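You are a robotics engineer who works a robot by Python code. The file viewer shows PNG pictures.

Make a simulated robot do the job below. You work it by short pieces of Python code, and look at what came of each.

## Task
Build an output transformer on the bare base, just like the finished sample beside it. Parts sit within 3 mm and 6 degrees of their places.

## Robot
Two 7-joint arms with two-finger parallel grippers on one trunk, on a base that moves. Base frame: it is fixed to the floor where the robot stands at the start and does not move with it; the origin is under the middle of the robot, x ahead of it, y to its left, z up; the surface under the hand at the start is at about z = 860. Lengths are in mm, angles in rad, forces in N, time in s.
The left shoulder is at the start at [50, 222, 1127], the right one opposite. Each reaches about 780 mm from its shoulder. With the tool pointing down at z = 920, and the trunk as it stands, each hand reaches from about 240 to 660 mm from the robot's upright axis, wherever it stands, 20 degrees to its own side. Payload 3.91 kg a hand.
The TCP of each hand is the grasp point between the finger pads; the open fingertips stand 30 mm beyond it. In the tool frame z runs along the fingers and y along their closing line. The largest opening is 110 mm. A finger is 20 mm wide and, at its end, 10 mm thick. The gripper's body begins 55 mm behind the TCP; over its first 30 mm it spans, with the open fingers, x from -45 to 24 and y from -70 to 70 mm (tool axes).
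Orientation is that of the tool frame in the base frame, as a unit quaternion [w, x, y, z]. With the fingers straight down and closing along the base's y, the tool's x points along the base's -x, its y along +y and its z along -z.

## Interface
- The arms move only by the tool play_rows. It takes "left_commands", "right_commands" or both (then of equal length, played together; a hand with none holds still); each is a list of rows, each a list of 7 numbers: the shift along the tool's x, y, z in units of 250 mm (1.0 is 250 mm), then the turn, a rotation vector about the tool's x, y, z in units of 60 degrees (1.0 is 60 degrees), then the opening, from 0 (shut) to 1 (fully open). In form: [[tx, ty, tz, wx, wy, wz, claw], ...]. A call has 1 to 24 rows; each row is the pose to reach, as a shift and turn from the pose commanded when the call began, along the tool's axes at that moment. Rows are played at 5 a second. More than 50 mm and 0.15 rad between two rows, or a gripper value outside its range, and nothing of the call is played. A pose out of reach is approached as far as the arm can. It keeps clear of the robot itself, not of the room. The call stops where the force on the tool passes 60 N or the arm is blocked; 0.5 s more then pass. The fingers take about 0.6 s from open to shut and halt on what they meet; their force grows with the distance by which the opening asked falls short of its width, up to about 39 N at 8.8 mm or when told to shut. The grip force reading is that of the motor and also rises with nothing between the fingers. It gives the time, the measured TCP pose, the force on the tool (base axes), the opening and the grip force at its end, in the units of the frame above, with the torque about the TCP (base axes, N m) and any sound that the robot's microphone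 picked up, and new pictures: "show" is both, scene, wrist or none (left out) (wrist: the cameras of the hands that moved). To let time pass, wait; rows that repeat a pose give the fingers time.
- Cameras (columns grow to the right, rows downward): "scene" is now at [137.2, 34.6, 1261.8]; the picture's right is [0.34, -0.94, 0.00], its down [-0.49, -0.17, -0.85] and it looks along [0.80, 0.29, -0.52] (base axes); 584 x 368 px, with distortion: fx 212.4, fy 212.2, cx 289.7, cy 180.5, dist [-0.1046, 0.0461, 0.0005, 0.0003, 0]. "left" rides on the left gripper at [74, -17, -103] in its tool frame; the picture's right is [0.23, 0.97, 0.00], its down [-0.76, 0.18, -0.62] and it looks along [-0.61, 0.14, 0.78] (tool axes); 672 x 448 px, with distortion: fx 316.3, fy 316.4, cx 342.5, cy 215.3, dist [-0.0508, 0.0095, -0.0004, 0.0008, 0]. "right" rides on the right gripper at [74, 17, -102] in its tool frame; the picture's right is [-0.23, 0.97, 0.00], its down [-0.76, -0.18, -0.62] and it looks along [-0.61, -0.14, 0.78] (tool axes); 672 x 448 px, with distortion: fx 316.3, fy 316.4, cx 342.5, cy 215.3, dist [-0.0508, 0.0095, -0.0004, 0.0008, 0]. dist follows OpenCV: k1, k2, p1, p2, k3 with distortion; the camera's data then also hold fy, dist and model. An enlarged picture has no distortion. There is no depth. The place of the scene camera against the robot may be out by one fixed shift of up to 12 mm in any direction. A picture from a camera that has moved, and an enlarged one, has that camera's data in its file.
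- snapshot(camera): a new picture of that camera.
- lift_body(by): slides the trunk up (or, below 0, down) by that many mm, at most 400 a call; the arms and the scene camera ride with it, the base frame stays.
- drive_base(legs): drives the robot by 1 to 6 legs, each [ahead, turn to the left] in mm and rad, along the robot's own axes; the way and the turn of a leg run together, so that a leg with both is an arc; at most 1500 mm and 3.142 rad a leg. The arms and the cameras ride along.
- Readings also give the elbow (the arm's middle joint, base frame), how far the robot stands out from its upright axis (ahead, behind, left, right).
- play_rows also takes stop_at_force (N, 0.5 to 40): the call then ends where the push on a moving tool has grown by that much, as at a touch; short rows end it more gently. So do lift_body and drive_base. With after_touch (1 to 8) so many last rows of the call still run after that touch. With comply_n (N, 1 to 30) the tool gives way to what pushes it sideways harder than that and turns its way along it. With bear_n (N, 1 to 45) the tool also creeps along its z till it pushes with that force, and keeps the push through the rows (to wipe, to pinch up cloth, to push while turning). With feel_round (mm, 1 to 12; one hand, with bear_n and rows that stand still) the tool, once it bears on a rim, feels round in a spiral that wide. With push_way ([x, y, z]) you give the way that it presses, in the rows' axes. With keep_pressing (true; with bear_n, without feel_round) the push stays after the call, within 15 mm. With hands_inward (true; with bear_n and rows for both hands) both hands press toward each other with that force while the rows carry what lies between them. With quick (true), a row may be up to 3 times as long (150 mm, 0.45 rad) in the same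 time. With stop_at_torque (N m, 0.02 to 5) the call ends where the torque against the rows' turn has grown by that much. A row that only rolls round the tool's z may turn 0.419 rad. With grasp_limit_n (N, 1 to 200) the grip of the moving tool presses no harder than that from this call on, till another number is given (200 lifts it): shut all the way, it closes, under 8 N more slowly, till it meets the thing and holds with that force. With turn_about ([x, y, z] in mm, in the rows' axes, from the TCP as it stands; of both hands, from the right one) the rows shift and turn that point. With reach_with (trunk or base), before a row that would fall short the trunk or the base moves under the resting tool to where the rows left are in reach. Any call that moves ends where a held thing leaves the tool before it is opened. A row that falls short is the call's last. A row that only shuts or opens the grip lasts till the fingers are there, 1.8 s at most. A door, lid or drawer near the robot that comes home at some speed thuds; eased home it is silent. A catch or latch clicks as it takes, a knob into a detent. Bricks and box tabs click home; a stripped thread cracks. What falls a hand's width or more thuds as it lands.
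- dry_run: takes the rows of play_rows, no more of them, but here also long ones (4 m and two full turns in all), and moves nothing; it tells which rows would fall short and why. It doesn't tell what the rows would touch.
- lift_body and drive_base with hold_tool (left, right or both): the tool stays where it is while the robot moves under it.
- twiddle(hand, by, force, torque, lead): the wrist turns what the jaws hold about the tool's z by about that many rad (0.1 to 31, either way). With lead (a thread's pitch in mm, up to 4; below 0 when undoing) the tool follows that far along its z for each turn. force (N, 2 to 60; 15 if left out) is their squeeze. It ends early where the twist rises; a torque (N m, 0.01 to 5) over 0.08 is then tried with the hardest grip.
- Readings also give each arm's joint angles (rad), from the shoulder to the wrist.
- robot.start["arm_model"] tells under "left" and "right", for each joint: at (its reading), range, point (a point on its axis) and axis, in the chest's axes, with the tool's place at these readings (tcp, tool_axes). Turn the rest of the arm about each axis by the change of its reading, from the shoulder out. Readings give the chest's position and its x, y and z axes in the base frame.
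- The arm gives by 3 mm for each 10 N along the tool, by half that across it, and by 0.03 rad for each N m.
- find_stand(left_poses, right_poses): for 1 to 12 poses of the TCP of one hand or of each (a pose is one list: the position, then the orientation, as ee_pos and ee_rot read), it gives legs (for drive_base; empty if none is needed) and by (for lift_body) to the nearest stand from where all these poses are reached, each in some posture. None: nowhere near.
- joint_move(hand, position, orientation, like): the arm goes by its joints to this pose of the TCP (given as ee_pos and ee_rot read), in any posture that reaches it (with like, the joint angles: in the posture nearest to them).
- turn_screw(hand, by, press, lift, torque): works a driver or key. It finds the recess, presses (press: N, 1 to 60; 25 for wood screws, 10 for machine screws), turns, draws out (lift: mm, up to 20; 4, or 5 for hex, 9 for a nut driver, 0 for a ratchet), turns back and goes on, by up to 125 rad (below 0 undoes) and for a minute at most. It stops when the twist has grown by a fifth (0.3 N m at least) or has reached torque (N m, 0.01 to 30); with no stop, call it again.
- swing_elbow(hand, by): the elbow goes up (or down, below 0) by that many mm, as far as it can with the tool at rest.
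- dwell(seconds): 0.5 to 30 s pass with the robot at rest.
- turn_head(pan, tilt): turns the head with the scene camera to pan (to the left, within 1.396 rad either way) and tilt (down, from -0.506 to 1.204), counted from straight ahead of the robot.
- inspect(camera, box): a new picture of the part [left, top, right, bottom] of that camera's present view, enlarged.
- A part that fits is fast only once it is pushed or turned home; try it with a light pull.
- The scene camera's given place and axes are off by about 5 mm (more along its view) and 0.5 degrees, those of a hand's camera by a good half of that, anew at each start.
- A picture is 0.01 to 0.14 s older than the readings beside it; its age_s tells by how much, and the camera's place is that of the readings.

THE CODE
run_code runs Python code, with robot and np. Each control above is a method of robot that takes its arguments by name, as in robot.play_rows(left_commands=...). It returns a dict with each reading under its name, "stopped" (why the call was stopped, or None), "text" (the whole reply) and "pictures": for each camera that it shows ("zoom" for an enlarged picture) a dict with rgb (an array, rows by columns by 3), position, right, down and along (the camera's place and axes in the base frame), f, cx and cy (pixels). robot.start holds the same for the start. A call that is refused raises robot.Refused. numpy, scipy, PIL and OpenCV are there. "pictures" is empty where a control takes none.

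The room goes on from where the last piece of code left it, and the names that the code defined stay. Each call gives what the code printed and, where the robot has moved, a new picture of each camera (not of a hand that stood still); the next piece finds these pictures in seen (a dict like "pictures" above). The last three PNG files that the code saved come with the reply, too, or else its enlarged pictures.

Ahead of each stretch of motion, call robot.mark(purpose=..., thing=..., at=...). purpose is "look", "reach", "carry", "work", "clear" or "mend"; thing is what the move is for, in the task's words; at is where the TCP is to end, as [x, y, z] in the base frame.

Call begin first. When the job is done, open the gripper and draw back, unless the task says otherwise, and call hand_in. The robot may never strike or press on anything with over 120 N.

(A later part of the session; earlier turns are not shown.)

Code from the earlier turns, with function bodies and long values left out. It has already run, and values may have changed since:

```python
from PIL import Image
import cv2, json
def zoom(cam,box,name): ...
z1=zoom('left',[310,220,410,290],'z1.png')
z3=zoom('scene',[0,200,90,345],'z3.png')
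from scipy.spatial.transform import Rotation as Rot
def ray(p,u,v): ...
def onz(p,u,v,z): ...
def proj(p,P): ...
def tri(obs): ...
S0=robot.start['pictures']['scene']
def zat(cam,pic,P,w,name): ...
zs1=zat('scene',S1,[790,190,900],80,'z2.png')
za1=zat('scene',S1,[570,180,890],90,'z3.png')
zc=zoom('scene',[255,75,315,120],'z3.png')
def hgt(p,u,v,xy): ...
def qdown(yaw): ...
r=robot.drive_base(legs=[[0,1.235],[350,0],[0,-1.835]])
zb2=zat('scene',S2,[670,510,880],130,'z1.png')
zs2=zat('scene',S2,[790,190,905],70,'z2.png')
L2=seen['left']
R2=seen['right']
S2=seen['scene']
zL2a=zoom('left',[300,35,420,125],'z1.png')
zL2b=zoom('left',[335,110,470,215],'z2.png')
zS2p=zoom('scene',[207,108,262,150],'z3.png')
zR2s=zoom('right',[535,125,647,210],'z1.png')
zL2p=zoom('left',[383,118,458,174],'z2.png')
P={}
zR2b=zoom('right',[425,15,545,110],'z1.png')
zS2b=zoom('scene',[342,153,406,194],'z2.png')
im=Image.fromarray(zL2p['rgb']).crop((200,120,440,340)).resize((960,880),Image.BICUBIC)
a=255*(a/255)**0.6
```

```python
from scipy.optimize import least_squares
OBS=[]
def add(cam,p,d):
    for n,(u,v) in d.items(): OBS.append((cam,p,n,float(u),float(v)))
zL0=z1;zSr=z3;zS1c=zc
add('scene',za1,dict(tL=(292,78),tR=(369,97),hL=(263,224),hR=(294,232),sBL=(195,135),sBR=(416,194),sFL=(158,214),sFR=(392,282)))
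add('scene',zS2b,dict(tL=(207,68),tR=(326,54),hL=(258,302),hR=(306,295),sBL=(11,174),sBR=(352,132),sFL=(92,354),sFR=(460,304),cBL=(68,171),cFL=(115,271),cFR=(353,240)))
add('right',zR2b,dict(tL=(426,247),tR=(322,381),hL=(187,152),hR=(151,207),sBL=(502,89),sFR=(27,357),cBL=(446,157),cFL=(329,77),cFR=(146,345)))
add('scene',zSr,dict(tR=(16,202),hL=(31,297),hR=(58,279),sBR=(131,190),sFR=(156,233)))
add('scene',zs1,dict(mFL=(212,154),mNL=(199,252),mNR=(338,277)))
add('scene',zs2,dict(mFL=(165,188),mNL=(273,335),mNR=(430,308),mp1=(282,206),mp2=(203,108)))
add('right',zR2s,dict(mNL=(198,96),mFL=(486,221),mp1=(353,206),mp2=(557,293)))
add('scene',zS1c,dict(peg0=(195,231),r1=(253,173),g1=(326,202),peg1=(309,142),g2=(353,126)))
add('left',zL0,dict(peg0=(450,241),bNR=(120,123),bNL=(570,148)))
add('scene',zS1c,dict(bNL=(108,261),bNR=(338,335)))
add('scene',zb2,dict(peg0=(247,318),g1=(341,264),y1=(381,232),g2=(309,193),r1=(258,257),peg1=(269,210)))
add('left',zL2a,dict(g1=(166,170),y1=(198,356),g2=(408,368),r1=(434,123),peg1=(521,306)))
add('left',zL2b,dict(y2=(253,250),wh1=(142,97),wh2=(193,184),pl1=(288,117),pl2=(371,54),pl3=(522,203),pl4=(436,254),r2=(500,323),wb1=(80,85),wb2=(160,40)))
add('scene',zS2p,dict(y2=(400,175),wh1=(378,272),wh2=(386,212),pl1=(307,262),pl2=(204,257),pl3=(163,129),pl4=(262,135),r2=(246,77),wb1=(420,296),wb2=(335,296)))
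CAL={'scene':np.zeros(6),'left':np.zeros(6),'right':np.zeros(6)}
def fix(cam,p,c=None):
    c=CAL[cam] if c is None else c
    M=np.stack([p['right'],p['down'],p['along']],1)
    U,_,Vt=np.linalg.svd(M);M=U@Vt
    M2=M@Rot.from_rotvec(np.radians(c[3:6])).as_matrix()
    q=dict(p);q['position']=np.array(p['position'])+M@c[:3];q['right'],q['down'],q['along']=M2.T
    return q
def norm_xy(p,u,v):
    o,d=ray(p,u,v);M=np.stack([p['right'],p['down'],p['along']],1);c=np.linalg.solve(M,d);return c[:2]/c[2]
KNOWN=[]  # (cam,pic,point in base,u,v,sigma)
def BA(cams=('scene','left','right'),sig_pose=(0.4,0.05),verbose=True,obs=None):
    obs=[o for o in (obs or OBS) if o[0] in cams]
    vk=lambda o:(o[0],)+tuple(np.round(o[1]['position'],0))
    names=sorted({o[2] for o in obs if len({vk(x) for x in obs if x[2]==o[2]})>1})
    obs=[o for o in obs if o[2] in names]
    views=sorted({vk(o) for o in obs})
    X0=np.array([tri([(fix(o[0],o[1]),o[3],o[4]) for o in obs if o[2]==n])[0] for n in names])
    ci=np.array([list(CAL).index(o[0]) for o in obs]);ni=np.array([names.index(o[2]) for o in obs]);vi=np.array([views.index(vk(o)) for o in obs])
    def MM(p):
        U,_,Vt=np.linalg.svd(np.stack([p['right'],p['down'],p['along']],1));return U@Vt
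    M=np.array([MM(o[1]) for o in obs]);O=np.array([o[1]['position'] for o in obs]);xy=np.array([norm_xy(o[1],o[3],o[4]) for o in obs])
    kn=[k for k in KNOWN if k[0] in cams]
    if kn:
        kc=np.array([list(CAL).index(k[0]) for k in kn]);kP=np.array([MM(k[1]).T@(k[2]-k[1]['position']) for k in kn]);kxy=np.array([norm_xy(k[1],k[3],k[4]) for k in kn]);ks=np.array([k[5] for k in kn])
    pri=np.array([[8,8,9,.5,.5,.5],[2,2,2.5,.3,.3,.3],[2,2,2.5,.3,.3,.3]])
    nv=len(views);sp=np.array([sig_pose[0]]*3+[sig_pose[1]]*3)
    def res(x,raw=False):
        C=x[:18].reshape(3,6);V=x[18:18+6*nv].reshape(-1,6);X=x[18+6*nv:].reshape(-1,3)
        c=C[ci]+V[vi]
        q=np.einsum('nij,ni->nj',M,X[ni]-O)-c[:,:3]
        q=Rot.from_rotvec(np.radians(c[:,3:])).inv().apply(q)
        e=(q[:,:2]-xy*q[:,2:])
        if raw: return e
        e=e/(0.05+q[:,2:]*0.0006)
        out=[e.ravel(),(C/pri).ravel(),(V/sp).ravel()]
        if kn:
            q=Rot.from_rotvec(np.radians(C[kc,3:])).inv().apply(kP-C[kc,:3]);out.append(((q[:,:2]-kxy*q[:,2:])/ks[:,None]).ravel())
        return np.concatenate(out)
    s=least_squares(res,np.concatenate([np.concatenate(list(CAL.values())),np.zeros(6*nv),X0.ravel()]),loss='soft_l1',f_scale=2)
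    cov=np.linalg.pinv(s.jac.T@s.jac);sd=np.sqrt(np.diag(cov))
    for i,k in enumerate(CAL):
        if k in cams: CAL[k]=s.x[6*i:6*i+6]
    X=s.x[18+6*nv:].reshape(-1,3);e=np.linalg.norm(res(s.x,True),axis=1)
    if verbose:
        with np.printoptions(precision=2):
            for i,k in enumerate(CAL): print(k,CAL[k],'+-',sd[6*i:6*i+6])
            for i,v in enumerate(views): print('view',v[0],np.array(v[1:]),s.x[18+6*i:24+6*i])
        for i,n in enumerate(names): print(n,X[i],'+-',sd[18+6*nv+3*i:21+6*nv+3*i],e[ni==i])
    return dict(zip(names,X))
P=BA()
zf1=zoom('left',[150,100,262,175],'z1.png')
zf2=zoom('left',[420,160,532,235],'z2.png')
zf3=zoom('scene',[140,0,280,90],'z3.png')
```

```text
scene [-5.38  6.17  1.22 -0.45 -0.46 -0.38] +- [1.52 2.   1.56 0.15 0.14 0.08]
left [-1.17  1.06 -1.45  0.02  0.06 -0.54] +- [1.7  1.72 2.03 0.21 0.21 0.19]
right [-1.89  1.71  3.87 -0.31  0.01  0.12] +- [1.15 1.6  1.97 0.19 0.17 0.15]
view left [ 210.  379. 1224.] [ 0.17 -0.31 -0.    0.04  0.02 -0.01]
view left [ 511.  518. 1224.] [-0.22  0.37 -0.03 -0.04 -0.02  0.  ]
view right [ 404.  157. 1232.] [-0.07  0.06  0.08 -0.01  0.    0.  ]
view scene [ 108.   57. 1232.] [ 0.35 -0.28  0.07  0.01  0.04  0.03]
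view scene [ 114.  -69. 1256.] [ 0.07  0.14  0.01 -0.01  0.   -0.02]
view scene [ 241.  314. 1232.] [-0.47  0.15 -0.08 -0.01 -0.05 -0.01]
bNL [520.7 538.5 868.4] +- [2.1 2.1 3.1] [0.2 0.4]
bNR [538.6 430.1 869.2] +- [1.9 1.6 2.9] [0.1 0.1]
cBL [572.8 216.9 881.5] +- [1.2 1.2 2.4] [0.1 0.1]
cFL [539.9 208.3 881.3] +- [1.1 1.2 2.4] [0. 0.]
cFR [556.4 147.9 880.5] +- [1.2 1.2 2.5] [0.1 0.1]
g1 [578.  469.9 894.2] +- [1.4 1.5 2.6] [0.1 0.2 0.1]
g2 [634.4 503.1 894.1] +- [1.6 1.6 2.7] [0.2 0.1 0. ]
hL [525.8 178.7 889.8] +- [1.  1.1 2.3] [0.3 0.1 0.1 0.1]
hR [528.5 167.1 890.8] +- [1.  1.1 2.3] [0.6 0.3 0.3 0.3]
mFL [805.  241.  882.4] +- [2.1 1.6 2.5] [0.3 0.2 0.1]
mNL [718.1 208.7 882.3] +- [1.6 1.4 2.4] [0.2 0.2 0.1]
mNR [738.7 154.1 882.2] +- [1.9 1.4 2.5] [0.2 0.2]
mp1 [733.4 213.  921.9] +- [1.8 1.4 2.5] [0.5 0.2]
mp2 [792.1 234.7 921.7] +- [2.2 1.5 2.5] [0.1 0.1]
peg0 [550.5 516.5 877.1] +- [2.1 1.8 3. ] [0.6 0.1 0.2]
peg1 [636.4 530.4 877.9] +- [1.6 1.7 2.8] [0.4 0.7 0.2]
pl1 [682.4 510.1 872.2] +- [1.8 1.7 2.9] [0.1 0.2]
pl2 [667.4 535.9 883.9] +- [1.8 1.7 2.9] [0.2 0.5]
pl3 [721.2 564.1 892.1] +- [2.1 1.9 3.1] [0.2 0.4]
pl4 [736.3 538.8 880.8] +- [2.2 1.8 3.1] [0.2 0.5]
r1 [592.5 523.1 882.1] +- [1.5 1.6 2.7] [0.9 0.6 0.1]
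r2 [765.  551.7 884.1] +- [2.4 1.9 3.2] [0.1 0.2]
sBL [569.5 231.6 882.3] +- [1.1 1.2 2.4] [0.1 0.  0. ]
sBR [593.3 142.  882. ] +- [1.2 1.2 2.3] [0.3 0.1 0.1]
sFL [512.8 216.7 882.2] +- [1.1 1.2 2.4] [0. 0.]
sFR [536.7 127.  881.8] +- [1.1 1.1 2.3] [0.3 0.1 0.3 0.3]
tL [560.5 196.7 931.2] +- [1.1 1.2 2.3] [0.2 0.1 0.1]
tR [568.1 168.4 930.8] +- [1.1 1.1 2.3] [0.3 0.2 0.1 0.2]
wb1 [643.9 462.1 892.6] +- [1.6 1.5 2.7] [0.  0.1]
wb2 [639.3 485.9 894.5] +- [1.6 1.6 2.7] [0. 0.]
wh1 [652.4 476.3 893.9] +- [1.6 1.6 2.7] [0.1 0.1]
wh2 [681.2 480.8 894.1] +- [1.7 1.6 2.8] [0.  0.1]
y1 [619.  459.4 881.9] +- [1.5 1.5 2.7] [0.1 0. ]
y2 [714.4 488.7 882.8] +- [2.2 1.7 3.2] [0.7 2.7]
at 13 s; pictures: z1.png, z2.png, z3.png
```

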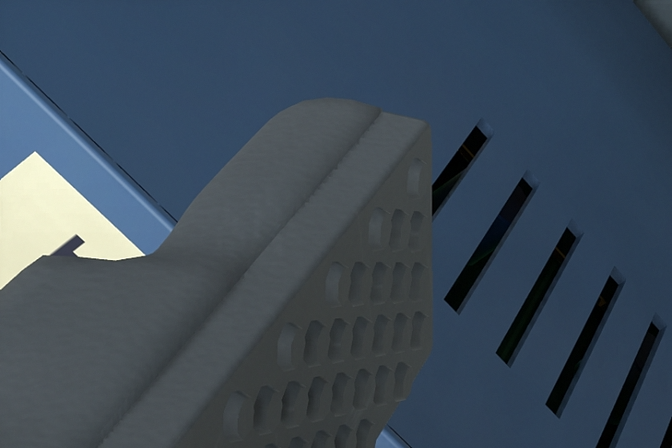

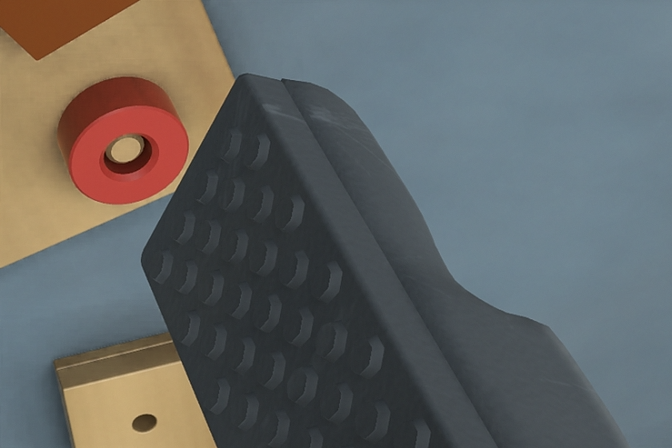

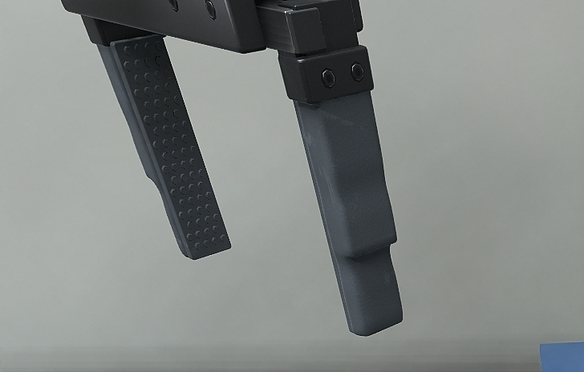

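```python
def Rq(q): return Rot.from_quat([q[1],q[2],q[3],q[0]])
st=r
def toolpt(st,h,v): return np.array(st[h+'_ee_pos'])+Rq(st[h+'_ee_rot']).apply(v)
for z,cam,pts in [(zf1,'left',[(10,-55,30),(-10,-55,30)]),(zf2,'left',[(10,55,30),(-10,55,30)]),(zf3,'scene',[(10,55,30),(-10,55,30),(10,-55,30),(-10,-55,30),(-10,-65,30)])]:
    for v in pts: print(cam,v,proj(z,toolpt(st,'left',v))[0],proj(fix(cam,z),toolpt(st,'left',v))[0])
def on_tool_y(cam,z,st,h,u,v,y):
    o,d=ray(fix(cam,z),u,v);R=Rq(st[h+'_ee_rot']).inv();o=R.apply(o-np.array(st[h+'_ee_pos']));d=R.apply(d);return o+d*(y-o[1])/d[1]
for a in [('left',zf1,431,122,-55),('left',zf1,433,362,-55),('left',zf2,241,72,55),('left',zf2,139,260,55),('scene',zf3,192,261,55),('scene',zf3,231,247,55),('scene',zf3,110,42,55),('scene',zf3,163,35,55),('scene',zf3,351,332,-55)]:
    print(a[0],on_tool_y(a[0],a[1],st,'left',*a[2:]))
print(Rq(st['left_ee_rot']).inv().apply(L2['position']-np.array(st['left_ee_pos'])))
zf4=zoom('right',[160,155,272,230],'z1.png')
zf5=zoom('right',[430,100,542,175],'z2.png')
zf6=zoom('scene',[430,60,510,120],'z3.png')
for z,cam,pts in [(zf4,'right',[(10,-55,30),(-10,-55,30)]),(zf5,'right',[(10,55,30),(-10,55,30)]),(zf6,'scene',[(10,55,30),(-10,55,30),(10,65,30),(-10,65,30)])]:
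    for v in pts: print(cam,v,proj(z,toolpt(st,'right',v))[0],proj(fix(cam,z),toolpt(st,'right',v))[0])
```

```text
left (10, -55, 30) [443.5 128.8] [469.5 114.9]
left (-10, -55, 30) [444.  361.7] [465.9 346.2]
left (10, 55, 30) [220.2  67.7] [228.   64.7]
left (-10, 55, 30) [118.7 258.9] [125.2 254. ]
scene (10, 55, 30) [174.9 286.5] [194.5 262.1]
scene (-10, 55, 30) [214.6 273.4] [234.  249.4]
scene (10, -55, 30) [324.7 358.1] [345.9 332.4]
scene (-10, -55, 30) [365.5 340.9] [386.5 315.7]
scene (-10, -65, 30) [381.4 348. ] [402.6 322.7]
left [ 13.2 -55.   20.6]
left [ -6.6 -55.   21.2]
left [10.8 55.  27.5]
left [-8.7 55.  27.3]
scene [10.9 55.  29.3]
scene [-9.  55.  28.7]
scene [ 11.5  55.  -46.3]
scene [ -9.7  55.  -45.8]
scene [  7.7 -55.   30.6]
[  72.8  -16.6 -101.9]
right (10, -55, 30) [394.6  80.3] [398.4  43.1]
right (-10, -55, 30) [496.8 272.2] [503.5 241.8]
right (10, 55, 30) [166.1 109.8] [211.5  57.1]
right (-10, 55, 30) [167.6 344.5] [209.3 302.1]
scene (10, 55, 30) [103.4 354.2] [155.6 314.4]
scene (-10, 55, 30) [129.1 314.2] [181.1 275.2]
scene (10, 65, 30) [ 50.7 337. ] [101.5 297.4]
scene (-10, 65, 30) [ 78.1 298.3] [128.7 259.4]
at 13 s; pictures: z1.png, z2.png, z3.png
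```

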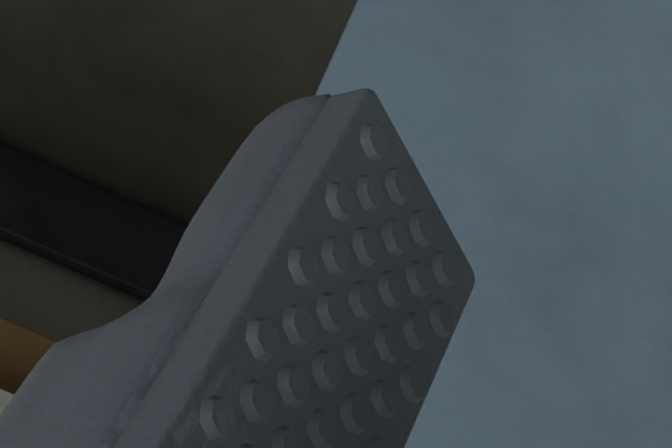

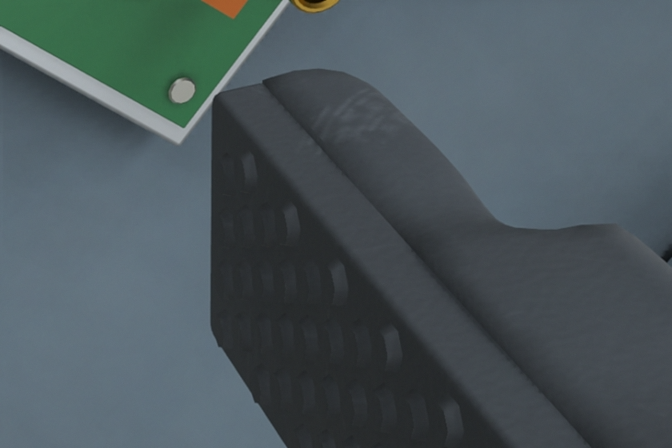

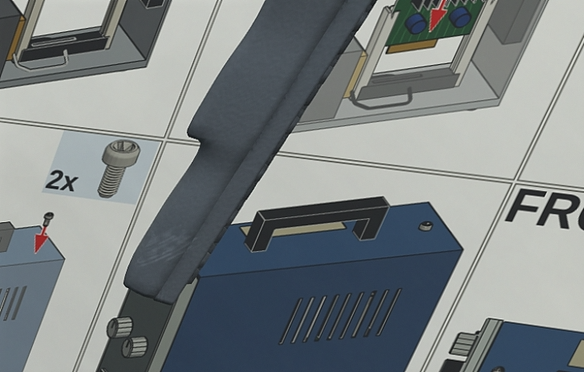

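```python
Y=56.0
KNOWN[:]=[]
for cam,z,h,v,u,w,sg in [('left',zf1,'left',(10,-Y,30),431,120,.4),('left',zf1,'left',(-10,-Y,30),433,362,.4),('left',zf2,'left',(10,Y,30),240,70,.4),('left',zf2,'left',(-10,Y,30),138,260,.4),
  ('right',zf4,'right',(10,-Y,30),373,86,.4),('right',zf4,'right',(-10,-Y,30),478,278,.4),('right',zf5,'right',(10,Y,30),213,93,.4),('right',zf5,'right',(-10,Y,30),210,334,.4),
  ('scene',zf3,'left',(10,Y,30),192,261,1),('scene',zf3,'left',(-10,Y,30),232,248,1),('scene',zf6,'right',(10,Y,30),172,306,1.5)]:
    KNOWN.append((cam,z,toolpt(st,h,v),u,w,sg))
OBS[:]=[o for o in OBS if not(o[2]=='y2' and o[0]=='scene')]
P=BA()
from PIL import ImageDraw
def topview(cam,p,z,x0,x1,y0,y1,s=4):
    # picture: up = +x, left = +y
    xs=np.arange(x1,x0,-1/s);ys=np.arange(y1,y0,-1/s)
    G=np.stack(np.meshgrid(xs,ys,indexing='ij'),-1).reshape(-1,2);G=np.c_[G,np.full(len(G),z)]
    q=fix(cam,p);c=(G-q['position'])@np.stack([q['right'],q['down'],q['along']],1)
    if p.get('dist') is not None: uv=proj(q,G)
    else: uv=c[:,:2]/c[:,2:]*p['f']+[p['cx'],p['cy']]
    uv=uv.reshape(len(xs),len(ys),2).astype('float32')
    return Image.fromarray(cv2.remap(p['rgb'],uv[...,0],uv[...,1],cv2.INTER_CUBIC)),(lambda x,y:((y1-y)*s,(x1-x)*s))
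zL2=zoom('left',[230,0,560,220],'z3.png')
im,T=topview('left',zL2,882,510,810,400,620,3)
d=ImageDraw.Draw(im)
for x in range(520,810,20): d.text(T(x,620),str(x),fill='white');d.line([T(x,620),T(x,612)],fill='white')
for y in range(420,620,20): d.text(T(516,y),str(y),fill='white');d.line([T(510,y),T(520,y)],fill='white')
im.save('z1.png')
```

```text
scene [-6.04  7.16  2.29 -0.4  -0.48 -0.35] +- [1.   1.07 0.62 0.13 0.11 0.06]
left [-0.87 -0.06  0.75 -0.02  0.19 -0.33] +- [0.59 0.48 0.5  0.14 0.17 0.14]
right [-0.87 -1.93  4.25 -0.6   0.01  0.21] +- [0.42 0.51 0.49 0.17 0.12 0.11]
view left [ 210.  379. 1224.] [ 0.14 -0.14 -0.02  0.02  0.02 -0.01]
view left [ 511.  518. 1224.] [-0.21  0.22 -0.04 -0.02 -0.01 -0.02]
view right [ 404.  157. 1232.] [-0.2   0.46  0.23 -0.03 -0.01  0.  ]
view scene [ 108.   57. 1232.] [ 0.34 -0.35  0.11  0.01  0.06  0.03]
view scene [ 114.  -69. 1256.] [ 0.09  0.46 -0.15 -0.04 -0.01 -0.06]
view scene [ 241.  314. 1232.] [-0.62  0.15 -0.07  0.   -0.05  0.  ]
bNL [521.3 539.7 867.2] +- [1.6 1.5 1.8] [0.2 0.4]
bNR [539.1 431.3 867.7] +- [1.4 1.  1.5] [0.2 0.3]
cBL [573.6 217.6 879.7] +- [0.9 0.6 1.1] [0.1 0. ]
cFL [540.7 209.1 879.5] +- [0.8 0.6 1.1] [0.1 0. ]
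cFR [557.1 148.7 878.7] +- [0.9 0.6 1.2] [0.1 0.1]
g1 [578.9 471.3 892.7] +- [0.8 0.7 1. ] [0.  0.3 0.1]
g2 [635.1 504.3 892.8] +- [0.9 0.8 1.2] [0.2 0.1 0. ]
hL [526.4 179.5 888.1] +- [0.7 0.5 0.9] [0.3 0.1 0.1 0. ]
hR [529.1 167.9 889. ] +- [0.7 0.5 0.9] [0.6 0.2 0.3 0.3]
mFL [806.7 241.8 880.6] +- [1.8 0.8 1.3] [0.3 0.2 0.1]
mNL [719.3 209.5 880.5] +- [1.4 0.7 1.1] [0.3 0.2 0.1]
mNR [739.7 154.8 880.5] +- [1.6 0.7 1.2] [0.2 0.2]
mp1 [734.3 213.8 920.4] +- [1.6 0.7 1.2] [0.5 0.2]
mp2 [793.3 235.5 920.2] +- [1.9 0.7 1.3] [0.1 0. ]
peg0 [550.9 517.7 875.9] +- [1.6 1.2 1.7] [0.6 0.1 0.2]
peg1 [637.1 531.5 876.7] +- [1.  0.9 1.3] [0.4 0.7 0.2]
pl1 [683.  511.3 871.1] +- [1.3 0.9 1.6] [0.1 0.1]
pl2 [668.  537.  882.8] +- [1.2 0.9 1.5] [0.2 0.6]
pl3 [721.5 565.  891.3] +- [1.6 1.1 1.8] [0.2 0.5]
pl4 [736.6 539.8 880. ] +- [1.7 1.  1.8] [0.2 0.5]
r1 [593.3 524.3 880.7] +- [0.9 0.8 1.3] [0.9 0.6 0.1]
r2 [765.1 552.6 883.5] +- [2.  1.1 2. ] [0.1 0.2]
sBL [570.3 232.4 880.5] +- [0.8 0.6 1. ] [0.1 0.1 0. ]
sBR [593.9 142.8 880.4] +- [0.9 0.6 0.9] [0.2 0.  0.1]
sFL [513.4 217.6 880.5] +- [0.9 0.6 1.1] [0. 0.]
sFR [537.3 127.8 880.1] +- [0.8 0.5 0.9] [0.2 0.1 0.3 0.3]
tL [560.8 197.6 929.7] +- [0.8 0.5 0.9] [0.3 0.1 0.1]
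tR [568.6 169.2 929.2] +- [0.8 0.5 0.9] [0.4 0.3 0.3 0.2]
wb1 [644.5 463.4 891.3] +- [1.  0.7 1.3] [0.1 0.2]
wb2 [640.  487.1 893.3] +- [1.  0.7 1.3] [0.  0.1]
wh1 [653.  477.6 892.6] +- [1.  0.7 1.3] [0. 0.]
wh2 [681.7 482.  892.9] +- [1.2 0.8 1.4] [0.  0.1]
y1 [619.7 460.7 880.4] +- [0.9 0.7 1.2] [0.1 0. ]
at 13 s; pictures: z3.png, z1.png
```

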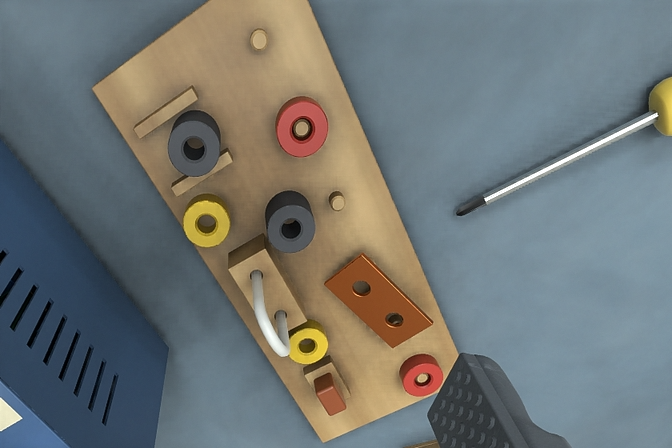

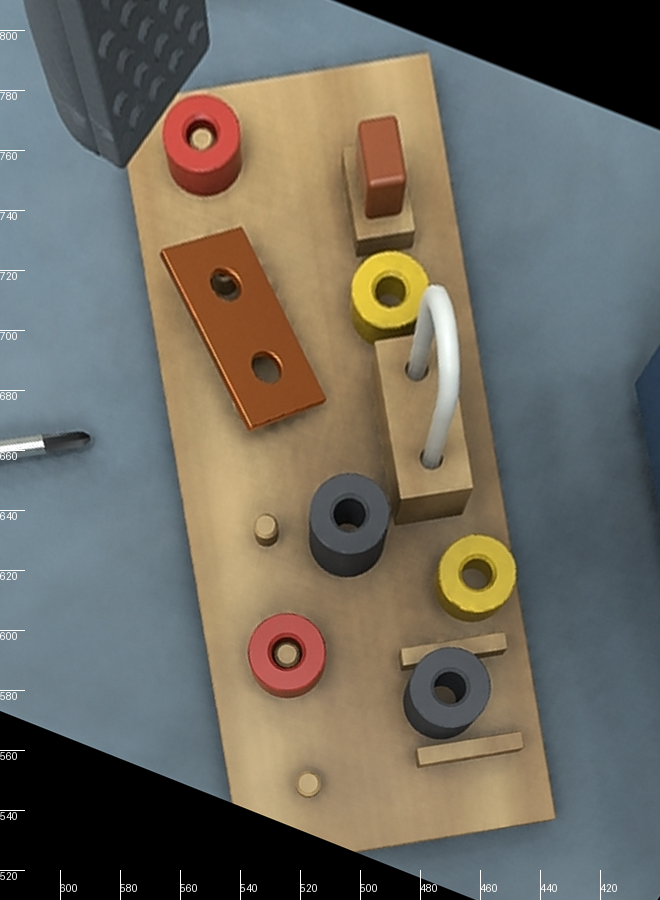

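```python
fL=fix('left',L2);fS=fix('scene',S2)
print('PS left bottom',onz(fL,183,10,860),onz(fL,311,170,860))
for z in (1024,1034): print('PS left top',onz(fL,80,42,z),onz(fL,300,255,z),' right top',onz(fL,18,113,z))
print('PS scene',tri([(fL,62,98),(fS,303,136)]),tri([(fL,300,255),(fS,272,82)]))
print('PS right top',onz(fS,330,143,1026),onz(fS,308,82,1026), 'left top',onz(fS,277,145,1026))
print('handle',tri([(fL,108,172),(fS,299,106)]))
print('y2',onz(fix('left',zL2b),253,250,880.4))
ims=[]
im,T=topview('right',zR2s,920.6,725,805,180,245,12);ims.append(im)
im2,T=topview('right',zR2b,929.5,545,585,160,210,12)
im3,T=topview('left',zL2a,880.4,600,640,440,480,12)
W=Image.new('RGB',(780+600,960));W.paste(im,(0,0));W.paste(im2,(780,0));W.paste(im3,(780,480));W.save('z1.png')
Image.fromarray(S0['rgb']).crop((320,0,520,210)).resize((800,840),Image.BICUBIC).save('z2.png')
st0=robot.start
def on_tool(cam,z,st,h,u,v,ax,val):
    o,d=ray(fix(cam,z),u,v);R=Rq(st[h+'_ee_rot']).inv();o=R.apply(o-np.array(st[h+'_ee_pos']));d=R.apply(d);return o+d*(val-o[ax])/d[ax]
for u,v in [(351,107),(465,118),(355,78),(475,86)]: print(on_tool('scene',S0,st0,'right',u,v,0,22))
for u,v in [(378,66),(409,70),(378,87),(406,94)]: print('cam',on_tool('scene',S0,st0,'right',u,v,0,95))
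```

```text
PS left bottom [481.1 358.8 860. ] [694.2 399.3 860. ]
PS left top [ 483.7  364.1 1024. ] [ 687.2  405.8 1024. ]  right top [ 497.8  288.7 1024. ]
PS left top [ 485.   371.8 1034. ] [ 678.4  411.4 1034. ]  right top [ 498.5  300.2 1034. ]
PS scene (array([ 502.9,  325. , 1023.7]), [0.5, 0.5]) (array([ 690.6,  403.1, 1022.3]), [1.78, 1.78])
PS right top [ 487.6  283.9 1026. ] [ 692.7  323.6 1026. ] left top [ 475.5  361.3 1026. ]
handle (array([ 550.9,  334.8, 1047.5]), [0.24, 0.24])
y2 [714.7 490.6 880.4]
[ 22.   53.  -73.4]
[ 22.  -58.8 -74.3]
[  22.    52.9 -103.6]
[  22.   -55.8 -103.2]
cam [  95.    32.6 -118.8]
cam [  95.    12.  -117.3]
cam [  95.    30.  -104.9]
cam [  95.    10.1 -101.7]
at 13 s; pictures: z1.png, z2.png
```

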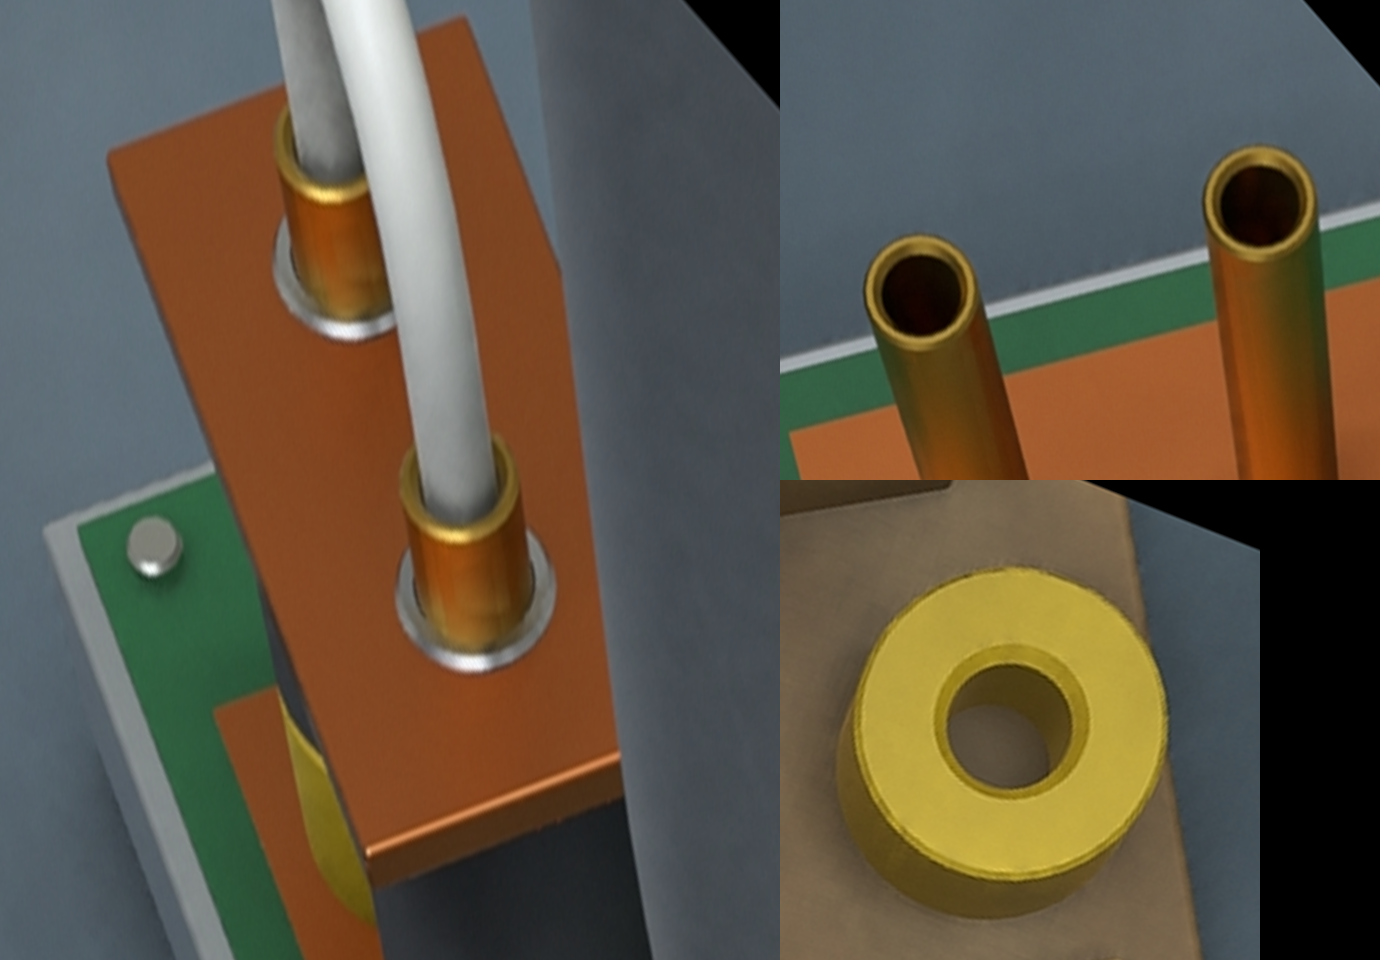

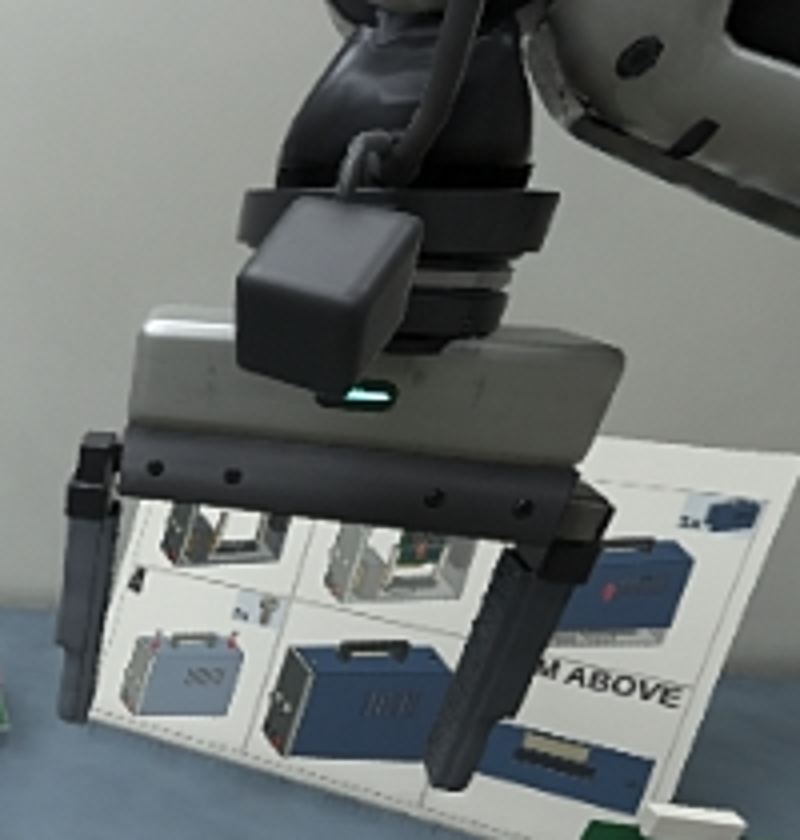

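```python
from scipy.spatial.transform import Slerp
def Rd(yaw_deg,pitch=0): return Rot.from_euler('z',yaw_deg,degrees=True)*Rot.from_euler('y',180-pitch,degrees=True)
def pose(h,s=None):
    s=s or st; return np.array(s[h+'_ee_pos'],float),Rq(s[h+'_ee_rot'])
GAP={'left':110.,'right':110.}
def row(h,p,R,g):
    p0,R0=pose(h)
    return [float(x) for x in list(R0.inv().apply(np.array(p)-p0)/250)+list((R0.inv()*R).as_rotvec()/np.radians(60))+[min(max(g/110,0),1)]]
def plan(h,wps,w=0.66,smooth=0.6,n=None):
    # wps: (pos,Rot,gap,speed mm/s); rounded corners, eased ends
    p0,R0=pose(h);Ps=[p0];Rs=[R0];Gs=[GAP[h]];T=[0.]
    for p,R,g,v in wps:
        p=np.array(p,float);dt=max(np.linalg.norm(p-Ps[-1])/v,(Rs[-1].inv()*R).magnitude()/w,0.05)
        Ps.append(p);Rs.append(R);Gs.append(g);T.append(T[-1]+dt)
    sl=Slerp(T,Rot.concatenate(Rs));Ps=np.array(Ps)
    tot=T[-1]+smooth;N=n or int(np.ceil(tot/0.2));out=[]
    k=np.linspace(0,smooth,15);wt=np.hanning(17)[1:-1];wt/=wt.sum()
    for i in range(1,N+1):
        t=np.clip(tot*i/N-k,0,T[-1])
        out.append((np.array([np.interp(t,T,Ps[:,j])@wt for j in range(3)]),sl(t).mean(wt),float(np.interp(t,T,Gs)@wt)))
    return out
def rows(h,pl): return [row(h,*x) for x in pl]
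PSo=np.array([481,359.]);PSa=np.radians(10.9);PSu=np.array([np.cos(PSa),np.sin(PSa)]);PSn=np.array([-PSu[1],PSu[0]])
def boxpts(x,y,z,n=5): return np.stack(np.meshgrid(np.linspace(*x,n),np.linspace(*y,n),np.linspace(*z,n)),-1).reshape(-1,3)
def handpts(h,g,below=0):
    s=-1 if h=='left' else 1
    return np.vstack([boxpts((-45,24),(-max(60,g/2+16),max(60,g/2+16)),(-110,-55),7),boxpts((-10,10),(-g/2-14,g/2+14),(-55,30+below)),boxpts((60,105),(17*s-18,17*s+18),(-135,-95)),boxpts((-42,42),(-42,42),(-230,-110))])
def psdist(X):
    a=(X[:,:2]-PSo)@PSu;b=(X[:,:2]-PSo)@PSn;Q=np.c_[a,b,X[:,2]];d=[]
    for lo,hi in [((-22,-81,860),(218,0,1023)),((55,-50,860),(175,-30,1050))]:
        d.append(np.linalg.norm(np.maximum(np.maximum(np.array(lo)-Q,Q-np.array(hi)),0),axis=1).min())
    return min(d)
def check(h,pl,below=0):
    ds=[];prev=pose(h)+(GAP[h],)
    for x in pl:
        for t in (0.5,1):
            p=prev[0]*(1-t)+x[0]*t;R=Slerp([0,1],Rot.concatenate([prev[1],x[1]]))(t)
            X=p+R.apply(handpts(h,max(x[2],26),below));ds.append(psdist(X))
        prev=x
    print(h,len(pl),'rows; least gap to supply %.0f at row %d'%(min(ds),np.argmin(ds)//2+1))
def dry(h,ps):
    t=robot.dry_run(**{h+'_commands':[row(h,x[0],x[1],x[2] if len(x)>2 else 50) for x in ps]})['text'];print(t)
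AM=robot.start['arm_model']
def fk(h,q,s=None):
    s=s or st;m=AM[h];R=np.eye(3);t=np.zeros(3);pts=[]
    for i in range(7):
        a=np.array(m['axis'][i]);c=np.array(m['point'][i]);pts.append(R@c+t)
        Ri=Rot.from_rotvec(a/np.linalg.norm(a)*(q[i]-m['at'][i])).as_matrix()
        t=t+R@(c-Ri@c);R=R@Ri
    C=np.array(s['chest axes']).T;o=np.array(s['chest position'])
    return o+C@(R@np.array(m['tcp'])+t),Rot.from_matrix(C@R@np.array(m['tool_axes']).T),np.array([o+C@x for x in pts])
def ik(h,p,R,q0):
    lo,hi=np.array(AM[h]['range']).T;q0=np.clip(q0,lo+1e-3,hi-1e-3)
    def f(q):
        a,b,_=fk(h,q);return np.r_[(a-p),(b*R.inv()).as_rotvec()*300,(q-q0)*0.5]
    s=least_squares(f,q0,bounds=(lo,hi));return s.x,np.linalg.norm(s.fun[:6])
def sim(h,pl,q=None):
    q=np.array(st[h+'_joint angles']) if q is None else q;em=0
    for x in pl: q,e=ik(h,x[0],x[1],q);em=max(em,e)
    with np.printoptions(precision=2): print('q',q,'err %.1f'%em,'elbow',fk(h,q)[2][3].round())
    return q
print(fk('left',st['left_joint angles'])[0],fk('right',st['right_joint angles'])[0])
for yaw in (85,105):
    w=[([619.7,460.7,960],Rd(10.9),36,200),([619.7,460.7,900],Rd(10.9),36,200),([620,465,1110],Rd(10.9),36,200),([555,200,1110],Rd(yaw),36,200),([561,197,910],Rd(yaw),36,200)]
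    sim('left',plan('left',w));dry('left',w)
def obs_pose(cam,yaw,pitch):
    R=Rd(yaw,pitch);return np.array(cam)-R.apply([74,17,-102]),R
def campic(h,p,R):
    s0={'left':L2,'right':R2}[h];p0,R0=pose(h,stD);D=R*R0.inv();q=dict(s0)
    q['position']=p+D.apply(s0['position']-p0)
    for k in('right','down','along'):q[k]=D.apply(s0[k])
    return q
stD=st
for cam,yaw,pit in [((420,-20,1010),40,45),((420,-20,1010),30,45),((400,0,1010),30,45)]:
    p,R=obs_pose(cam,yaw,pit);print(p,proj(campic('right',p,R),[[565,183,930],[565,183,980],[528,174,888],[770,210,900]]).round())
    w=[(p,R,110,200)];sim('right',plan('right',w));dry('right',w)
```

```text
[ 580.3  489.9 1121.7] [ 452.3  100.8 1129.4]
q [-1.12  2.57  0.88  1.76  1.95 -1.08  3.  ] err 25.6 elbow [ 569.  467. 1228.]
left hand would fall short: row 4, 5 (row 4: joint 2, 7 at its end (1 is at the shoulder); short by 4.0 mm and 0.017 rad; another posture of the arm reaches the last pose; with reach_with the robot looks for a place from which the rows are in reach)
q [-0.98  2.57  0.64  1.73  2.24 -0.93  3.  ] err 73.2 elbow [ 558.  479. 1256.]
left hand would fall short: row 4, 5 (row 4: joint 2, 7 at its end (1 is at the shoulder); short by 38.0 mm and 0.227 rad; another posture of the arm reaches the last pose; with reach_with the robot looks for a place from which the rows are in reach)
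[526.3  47.  990.2] [[455. 126.]
 [470. 190.]
 [477.  43.]
 [343. 171.]]
q [ 1.85  0.56 -1.95  1.86 -1.57  0.49 -3.  ] err 50.2 elbow [ 159. -142. 1193.]
right hand would fall short: row 1 (row 1: joint 7 at its end (1 is at the shoulder); short by 28.0 mm and 0.262 rad; another posture of the arm reaches the last pose; with reach_with the robot looks for a place from which the rows are in reach)
[536.3  27.5 990.2] [[518. 106.]
 [535. 175.]
 [541.  12.]
 [397. 161.]]
q [ 1.76  0.58 -1.83  1.77 -1.57  0.6  -3.  ] err 22.7 elbow [ 155. -148. 1171.]
right hand would fall short: row 1 (row 1: joint 7 at its end (1 is at the shoulder); short by 16.0 mm and 0.122 rad; another posture of the arm reaches the last pose; with reach_with the robot looks for a place from which the rows are in reach)
[516.3  47.5 990.2] [[476. 118.]
 [491. 184.]
 [492.  31.]
 [377. 166.]]
q [ 1.75  0.61 -1.8   1.84 -1.57  0.63 -3.  ] err 8.3 elbow [ 148. -152. 1168.]
every row is in reach
at 13 s; pictures: scene
```

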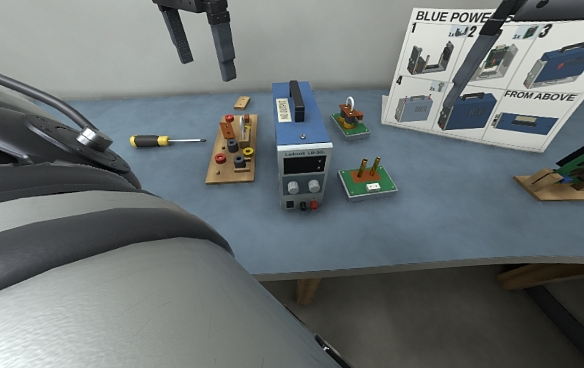

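```python
rng=np.random.default_rng(0)
def sols(h,p,R,N=60):
    lo,hi=np.array(AM[h]['range']).T;out=[]
    for i in range(N):
        q,e=ik(h,np.array(p,float),R,rng.uniform(lo,hi))
        if e<1:
            el=fk(h,q)[2][3];out.append((q,el,np.minimum(q-lo,hi-q).min()))
    return out
with np.printoptions(precision=2):
    for p,yaw in [([561,197,900],105),([620,461,900],11)]:
        print(p,yaw)
        for q,el,m in sorted(sols('left',p,Rd(yaw),70),key=lambda x:x[1][2]):
            if el[2]>1100: print(q,el.round(),round(m,2))
for yaw in (45,60,70):
    w=[([619.7,460.7,900],Rd(10.9),36,200),([620,465,1110],Rd(10.9),36,200),([555,200,1110],Rd(yaw),36,200),([561,197,910],Rd(yaw),36,200)]
    dry('left',w)
```

```text
[561, 197, 900] 105
[ 1.52  0.68 -1.63  1.8  -1.63  1.49  0.42] [ 587.  484. 1114.] 0.52
[ 1.55  0.68 -1.67  1.8  -1.61  1.47  0.42] [ 587.  483. 1120.] 0.54
[ 1.64  0.67 -1.78  1.8  -1.55  1.4   0.42] [ 587.  480. 1140.] 0.61
[ 1.69  0.66 -1.84  1.8  -1.53  1.36  0.42] [ 586.  478. 1150.] 0.65
[ 1.79  0.64 -1.97  1.8   1.69 -1.27 -2.73] [ 583.  473. 1173.] 0.28
[ 1.93  0.57 -2.17  1.8  -1.34  1.13  0.39] [ 575.  460. 1209.] 0.4
[ 1.94  0.56 -2.18  1.8  -1.33  1.12  0.39] [ 574.  459. 1211.] 0.38
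[ 2.18  0.35 -2.53  1.8  -1.01  0.84  0.24] [ 540.  418. 1275.] 0.03
[ 2.19  0.33 -2.57  1.8  -0.97  0.81  0.22] [ 535.  413. 1280.] 0.0
[ 2.19  0.33 -2.57  1.8  -0.97  0.81  0.22] [ 535.  413. 1280.] 0.0
[620, 461, 900] 11
[ 0.33  1.54 -0.44  2.07  1.49 -1.49  1.32] [ 479.  712. 1115.] 0.44
[ 0.34  1.54 -0.45  2.07  1.49 -1.49  1.32] [ 479.  712. 1115.] 0.44
[ 0.48  1.54 -0.6   2.07 -1.65  1.48 -1.82] [ 480.  712. 1117.] 0.45
[ 0.58  1.55 -0.7   2.07 -1.65  1.48 -1.82] [ 480.  712. 1119.] 0.45
[ 0.78  1.55 -0.9   2.07 -1.64  1.47 -1.82] [ 480.  712. 1120.] 0.44
[ 1.38  1.56 -1.51  2.07 -1.64  1.46 -1.82] [ 480.  711. 1123.] 0.44
[ 1.45  1.56 -1.58  2.07 -1.63  1.46 -1.82] [ 480.  711. 1124.] 0.44
[ 1.47  1.56 -1.6   2.07  1.51 -1.46  1.32] [ 480.  711. 1124.] 0.44
[ 1.52  1.56 -1.65  2.07 -1.63  1.46 -1.82] [ 480.  711. 1124.] 0.44
[ 1.69  1.55 -1.82  2.07 -1.63  1.45 -1.82] [ 481.  711. 1125.] 0.44
[ 1.74  1.55 -1.87  2.07 -1.63  1.45 -1.82] [ 481.  711. 1125.] 0.44
[ 1.89  1.55 -2.03  2.07  1.51 -1.45  1.32] [ 481.  711. 1126.] 0.44
[ 1.99  1.55 -2.12  2.07 -1.63  1.45 -1.82] [ 481.  711. 1126.] 0.44
[-1.15  1.59  1.02  2.07 -1.63  1.45 -1.82] [ 481.  711. 1126.] 0.0
[-0.76  1.6   0.61  2.07  1.52 -1.44  1.33] [ 481.  711. 1130.] 0.4
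[-0.7   1.6   0.55  2.07 -1.62  1.43 -1.82] [ 481.  711. 1131.] 0.45
[-0.64  1.6   0.49  2.07 -1.62  1.43 -1.82] [ 481.  711. 1132.] 0.45
[-0.45  1.62  0.29  2.07 -1.61  1.41 -1.82] [ 482.  710. 1138.] 0.45
[-0.32  1.67  0.13  2.07  1.56 -1.36  1.33] [ 483.  708. 1151.] 0.44
[ 1.8  -0.4   1.94  2.07  1.51  1.23  2.33] [ 456.  243. 1185.] 0.0
[ 2.01 -0.3   2.14  2.07  1.37  1.01  2.36] [ 464.  269. 1239.] 0.1
[-0.36  2.21 -0.18  2.07  1.93 -0.81  1.22] [ 493.  635. 1283.] 0.36
[ 2.21 -0.15  2.34  2.07 -1.98 -0.77 -0.68] [ 473.  315. 1291.] 0.22
[-0.37  2.26 -0.2   2.07 -1.16  0.76 -1.95] [ 493.  623. 1293.] 0.31
[-0.38  2.26 -0.2   2.07  1.99 -0.76  1.19] [ 493.  622. 1293.] 0.3
[ 2.22 -0.14  2.36  2.07 -2.   -0.75 -0.67] [ 474.  320. 1295.] 0.21
[ 2.27 -0.09  2.41  2.07 -2.08 -0.69 -0.62] [ 476.  336. 1307.] 0.16
[-0.42  2.39 -0.25  2.07 -1.    0.64 -2.05] [ 494.  592. 1314.] 0.18
[ 2.4   0.09  2.55  2.07 -2.41 -0.51 -0.37] [ 483.  391. 1334.] 0.02
[-0.49  2.57 -0.33  2.07 -0.69  0.5  -2.29] [ 493.  544. 1336.] 0.0
[-0.49  2.57 -0.33  2.07  2.45 -0.5   0.85] [ 493.  544. 1336.] 0.0
[-0.49  2.57 -0.33  2.07  2.45 -0.5   0.85] [ 493.  544. 1336.] 0.0
[2.42 0.12 2.57 2.07 0.66 0.49 2.83] [ 484.  400. 1337.] 0.0
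[2.42 0.12 2.57 2.07 0.66 0.49 2.83] [ 484.  400. 1337.] 0.0
[2.42 0.12 2.57 2.07 0.66 0.49 2.83] [ 484.  400. 1337.] 0.0
[2.42 0.12 2.57 2.07 0.66 0.49 2.83] [ 484.  400. 1337.] 0.0
[2.42 0.12 2.57 2.07 0.66 0.49 2.83] [ 484.  400. 1337.] 0.0
every row is in reach
every row is in reach
every row is in reach
at 13 s; pictures: scene
```

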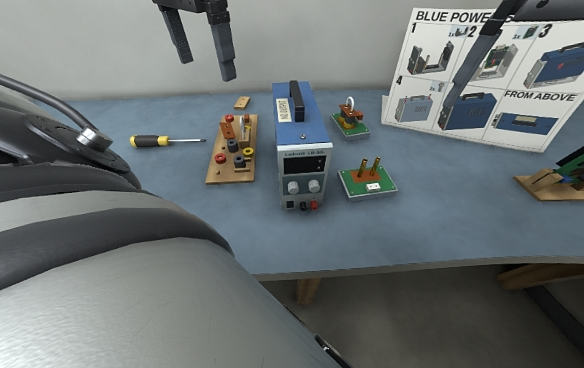

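```python
def best_margin(h,p,R,q0,s=None):
    lo,hi=np.array(AM[h]['range']).T
    def f(q):
        a,b,_=fk(h,q,s);m=np.minimum(q-lo,hi-q);return np.r_[(a-p),(b*R.inv()).as_rotvec()*300,0.3*np.exp(-m*6)]
    q=least_squares(f,q0).x;return q,np.minimum(q-lo,hi-q).min()
def turned(da):
    s=dict(st);D=Rot.from_euler('z',da);s['chest axes']=D.apply(np.array(st['chest axes']));return s
with np.printoptions(precision=2):
  for da in (0,-0.15,-0.25):
    print('turn',da)
    for p,yaw in [([561,197,900],-25),([569,169,900],-55),([569,169,980],-55),([560,200,1110],-40),([528,174,925],15),([715,491,900],9),([742,492,915],-81),([579,471,908],9)]:
        q,m=best_margin('left',np.array(p,float),Rd(yaw),np.array([-.8,2.3,.5,1.9,1.9,-1,1]),turned(da));print(p,yaw,q,round(m,2))
for p,yaw in [([561,197,900],-25),([569,169,900],-55),([528,174,925],15),([565,183,960],-75)]:
    dry('left',[([619.7,460.7,900],Rd(10.9),36),([620,465,1110],Rd(10.9),36),(p[:2]+[1110],Rd(yaw),36),(p,Rd(yaw),36)])
```

```text
turn 0
[561, 197, 900] -25 [-1.16  2.6   0.9   1.8   1.85 -1.08  1.25] -0.04
[569, 169, 900] -55 [-1.22  2.67  0.96  1.67  1.87 -1.12  0.69] -0.1
[569, 169, 980] -55 [-1.13  2.62  1.12  1.67  1.94 -1.33  0.67] -0.05
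[560, 200, 1110] -40 [-0.97  2.53  1.33  1.64  2.06 -1.66  0.91] 0.04
[528, 174, 925] 15 [-1.18  2.65  1.04  1.82  1.84 -1.18  2.06] -0.08
[715, 491, 900] 9 [-0.6   1.96  0.18  1.65  1.89 -1.11  0.93] 0.55
[742, 492, 915] -81 [-0.67  2.03  0.23  1.51  2.   -1.13 -0.75] 0.48
[579, 471, 908] 9 [ 0.19  1.81 -0.44  2.24  1.61 -1.23  1.36] 0.28
turn -0.15
[561, 197, 900] -25 [-1.01  2.44  0.72  1.95  1.84 -1.01  1.31] 0.13
[569, 169, 900] -55 [-1.07  2.51  0.78  1.83  1.88 -1.03  0.76] 0.06
[569, 169, 980] -55 [-0.97  2.44  0.93  1.83  1.96 -1.26  0.72] 0.13
[560, 200, 1110] -40 [-0.8   2.34  1.15  1.79  2.11 -1.62  0.96] 0.22
[528, 174, 925] 15 [-1.04  2.48  0.87  1.97  1.85 -1.1   2.12] 0.08
[715, 491, 900] 9 [ 0.35  1.8  -0.68  1.74  1.74 -1.22  0.94] 0.76
[742, 492, 915] -81 [ 0.08  1.81 -0.4   1.61  1.81 -1.25 -0.7 ] 0.75
[579, 471, 908] 9 [ 1.04  1.96 -1.29  2.32  1.57 -1.28  1.31] 0.19
turn -0.25
[561, 197, 900] -25 [-0.91  2.32  0.59  2.04  1.8  -0.99  1.36] 0.25
[569, 169, 900] -55 [-0.97  2.39  0.65  1.93  1.86 -1.    0.8 ] 0.18
[569, 169, 980] -55 [-0.86  2.31  0.81  1.93  1.95 -1.25  0.76] 0.26
[560, 200, 1110] -40 [-0.63  2.23  0.98  1.88  2.13 -1.61  0.98] 0.34
[528, 174, 925] 15 [-0.93  2.37  0.74  2.07  1.83 -1.08  2.17] 0.2
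[715, 491, 900] 9 [ 0.91  1.9  -1.23  1.78  1.71 -1.24  0.92] 0.67
[742, 492, 915] -81 [ 0.69  1.87 -1.01  1.66  1.78 -1.26 -0.72] 0.69
[579, 471, 908] 9 [ 1.28  2.14 -1.52  2.36  1.54 -1.32  1.25] 0.16
every row is in reach
every row is in reach
left hand would fall short: row 4 (row 4: the arm would meet the other arm; short by 128.0 mm and 0.0 rad; the last pose is in reach with the trunk moved by 50.0 mm; with reach_with the robot looks for a place from which the rows are in reach)
every row is in reach
at 13 s; pictures: scene
```

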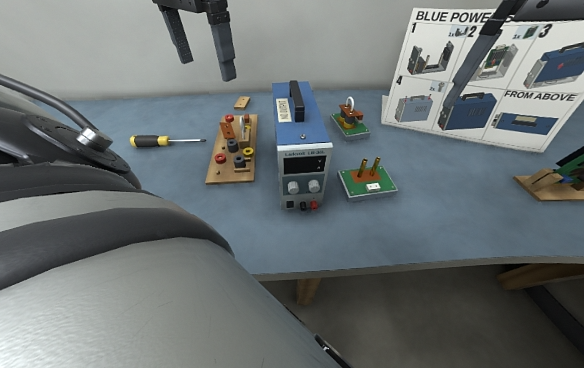

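```python
sT=turned(-0.18)
with np.printoptions(precision=2):
  for cam,yaw,pit in [((400,-30,1010),15,45),((400,-30,1010),10,40),((390,-20,1010),10,50),((380,-10,1000),15,45),((420,-30,1010),15,45),((420,-20,1000),10,50)]:
    p,R=obs_pose(cam,yaw,pit);q,m=best_margin('right',p,R,np.array([1.7,.6,-1.8,1.8,-1.5,.6,-2.6]),sT)
    print(cam,yaw,pit,p.round(),proj(campic('right',p,R),[[565,183,930],[565,183,990],[528,174,888],[770,210,900]]).round().tolist(),q,round(m,2))
print('pcb holder',onz(fS,512,180,860),onz(fS,540,201,860),onz(fix('right',R2),262,245,860),onz(fix('right',R2),299,261,860))
```

```text
(400, -30, 1010) 15 45 [525. -14. 990.] [[619.0, 79.0], [646.0, 167.0], [646.0, -27.0], [483.0, 144.0]] [ 1.69  0.41 -1.74  1.58 -1.57  0.67 -2.99] 0.02
(400, -30, 1010) 10 40 [523. -26. 979.] [[668.0, 91.0], [707.0, 185.0], [692.0, -19.0], [519.0, 164.0]] [ 1.74  0.37 -1.81  1.55 -1.57  0.71 -2.88] 0.12
(390, -20, 1010) 10 50 [ 517.  -15. 1001.] [[638.0, 37.0], [661.0, 133.0], [673.0, -85.0], [500.0, 109.0]] [ 1.94  0.39 -2.06  1.7  -1.66  0.37 -2.63] 0.37
(380, -10, 1000) 15 45 [505.   6. 980.] [[573.0, 110.0], [596.0, 194.0], [590.0, 17.0], [463.0, 158.0]] [ 1.87  0.4  -1.98  1.71 -1.58  0.48 -2.81] 0.19
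(420, -30, 1010) 15 45 [545. -14. 990.] [[651.0, 60.0], [682.0, 157.0], [689.0, -64.0], [491.0, 138.0]] [ 1.64  0.35 -1.68  1.48 -1.57  0.71 -3.03] -0.03
(420, -20, 1000) 10 50 [547. -15. 991.] [[698.0, 21.0], [725.0, 134.0], [767.0, -143.0], [515.0, 108.0]] [ 1.87  0.31 -2.03  1.56 -1.59  0.38 -2.73] 0.27
pcb holder [ 603.5 -184.5  860. ] [ 543.8 -203.3  860. ] [ 544.5 -201.4  860. ] [ 612.3 -192.1  860. ]
at 13 s; pictures: none, as the robot has not moved
```

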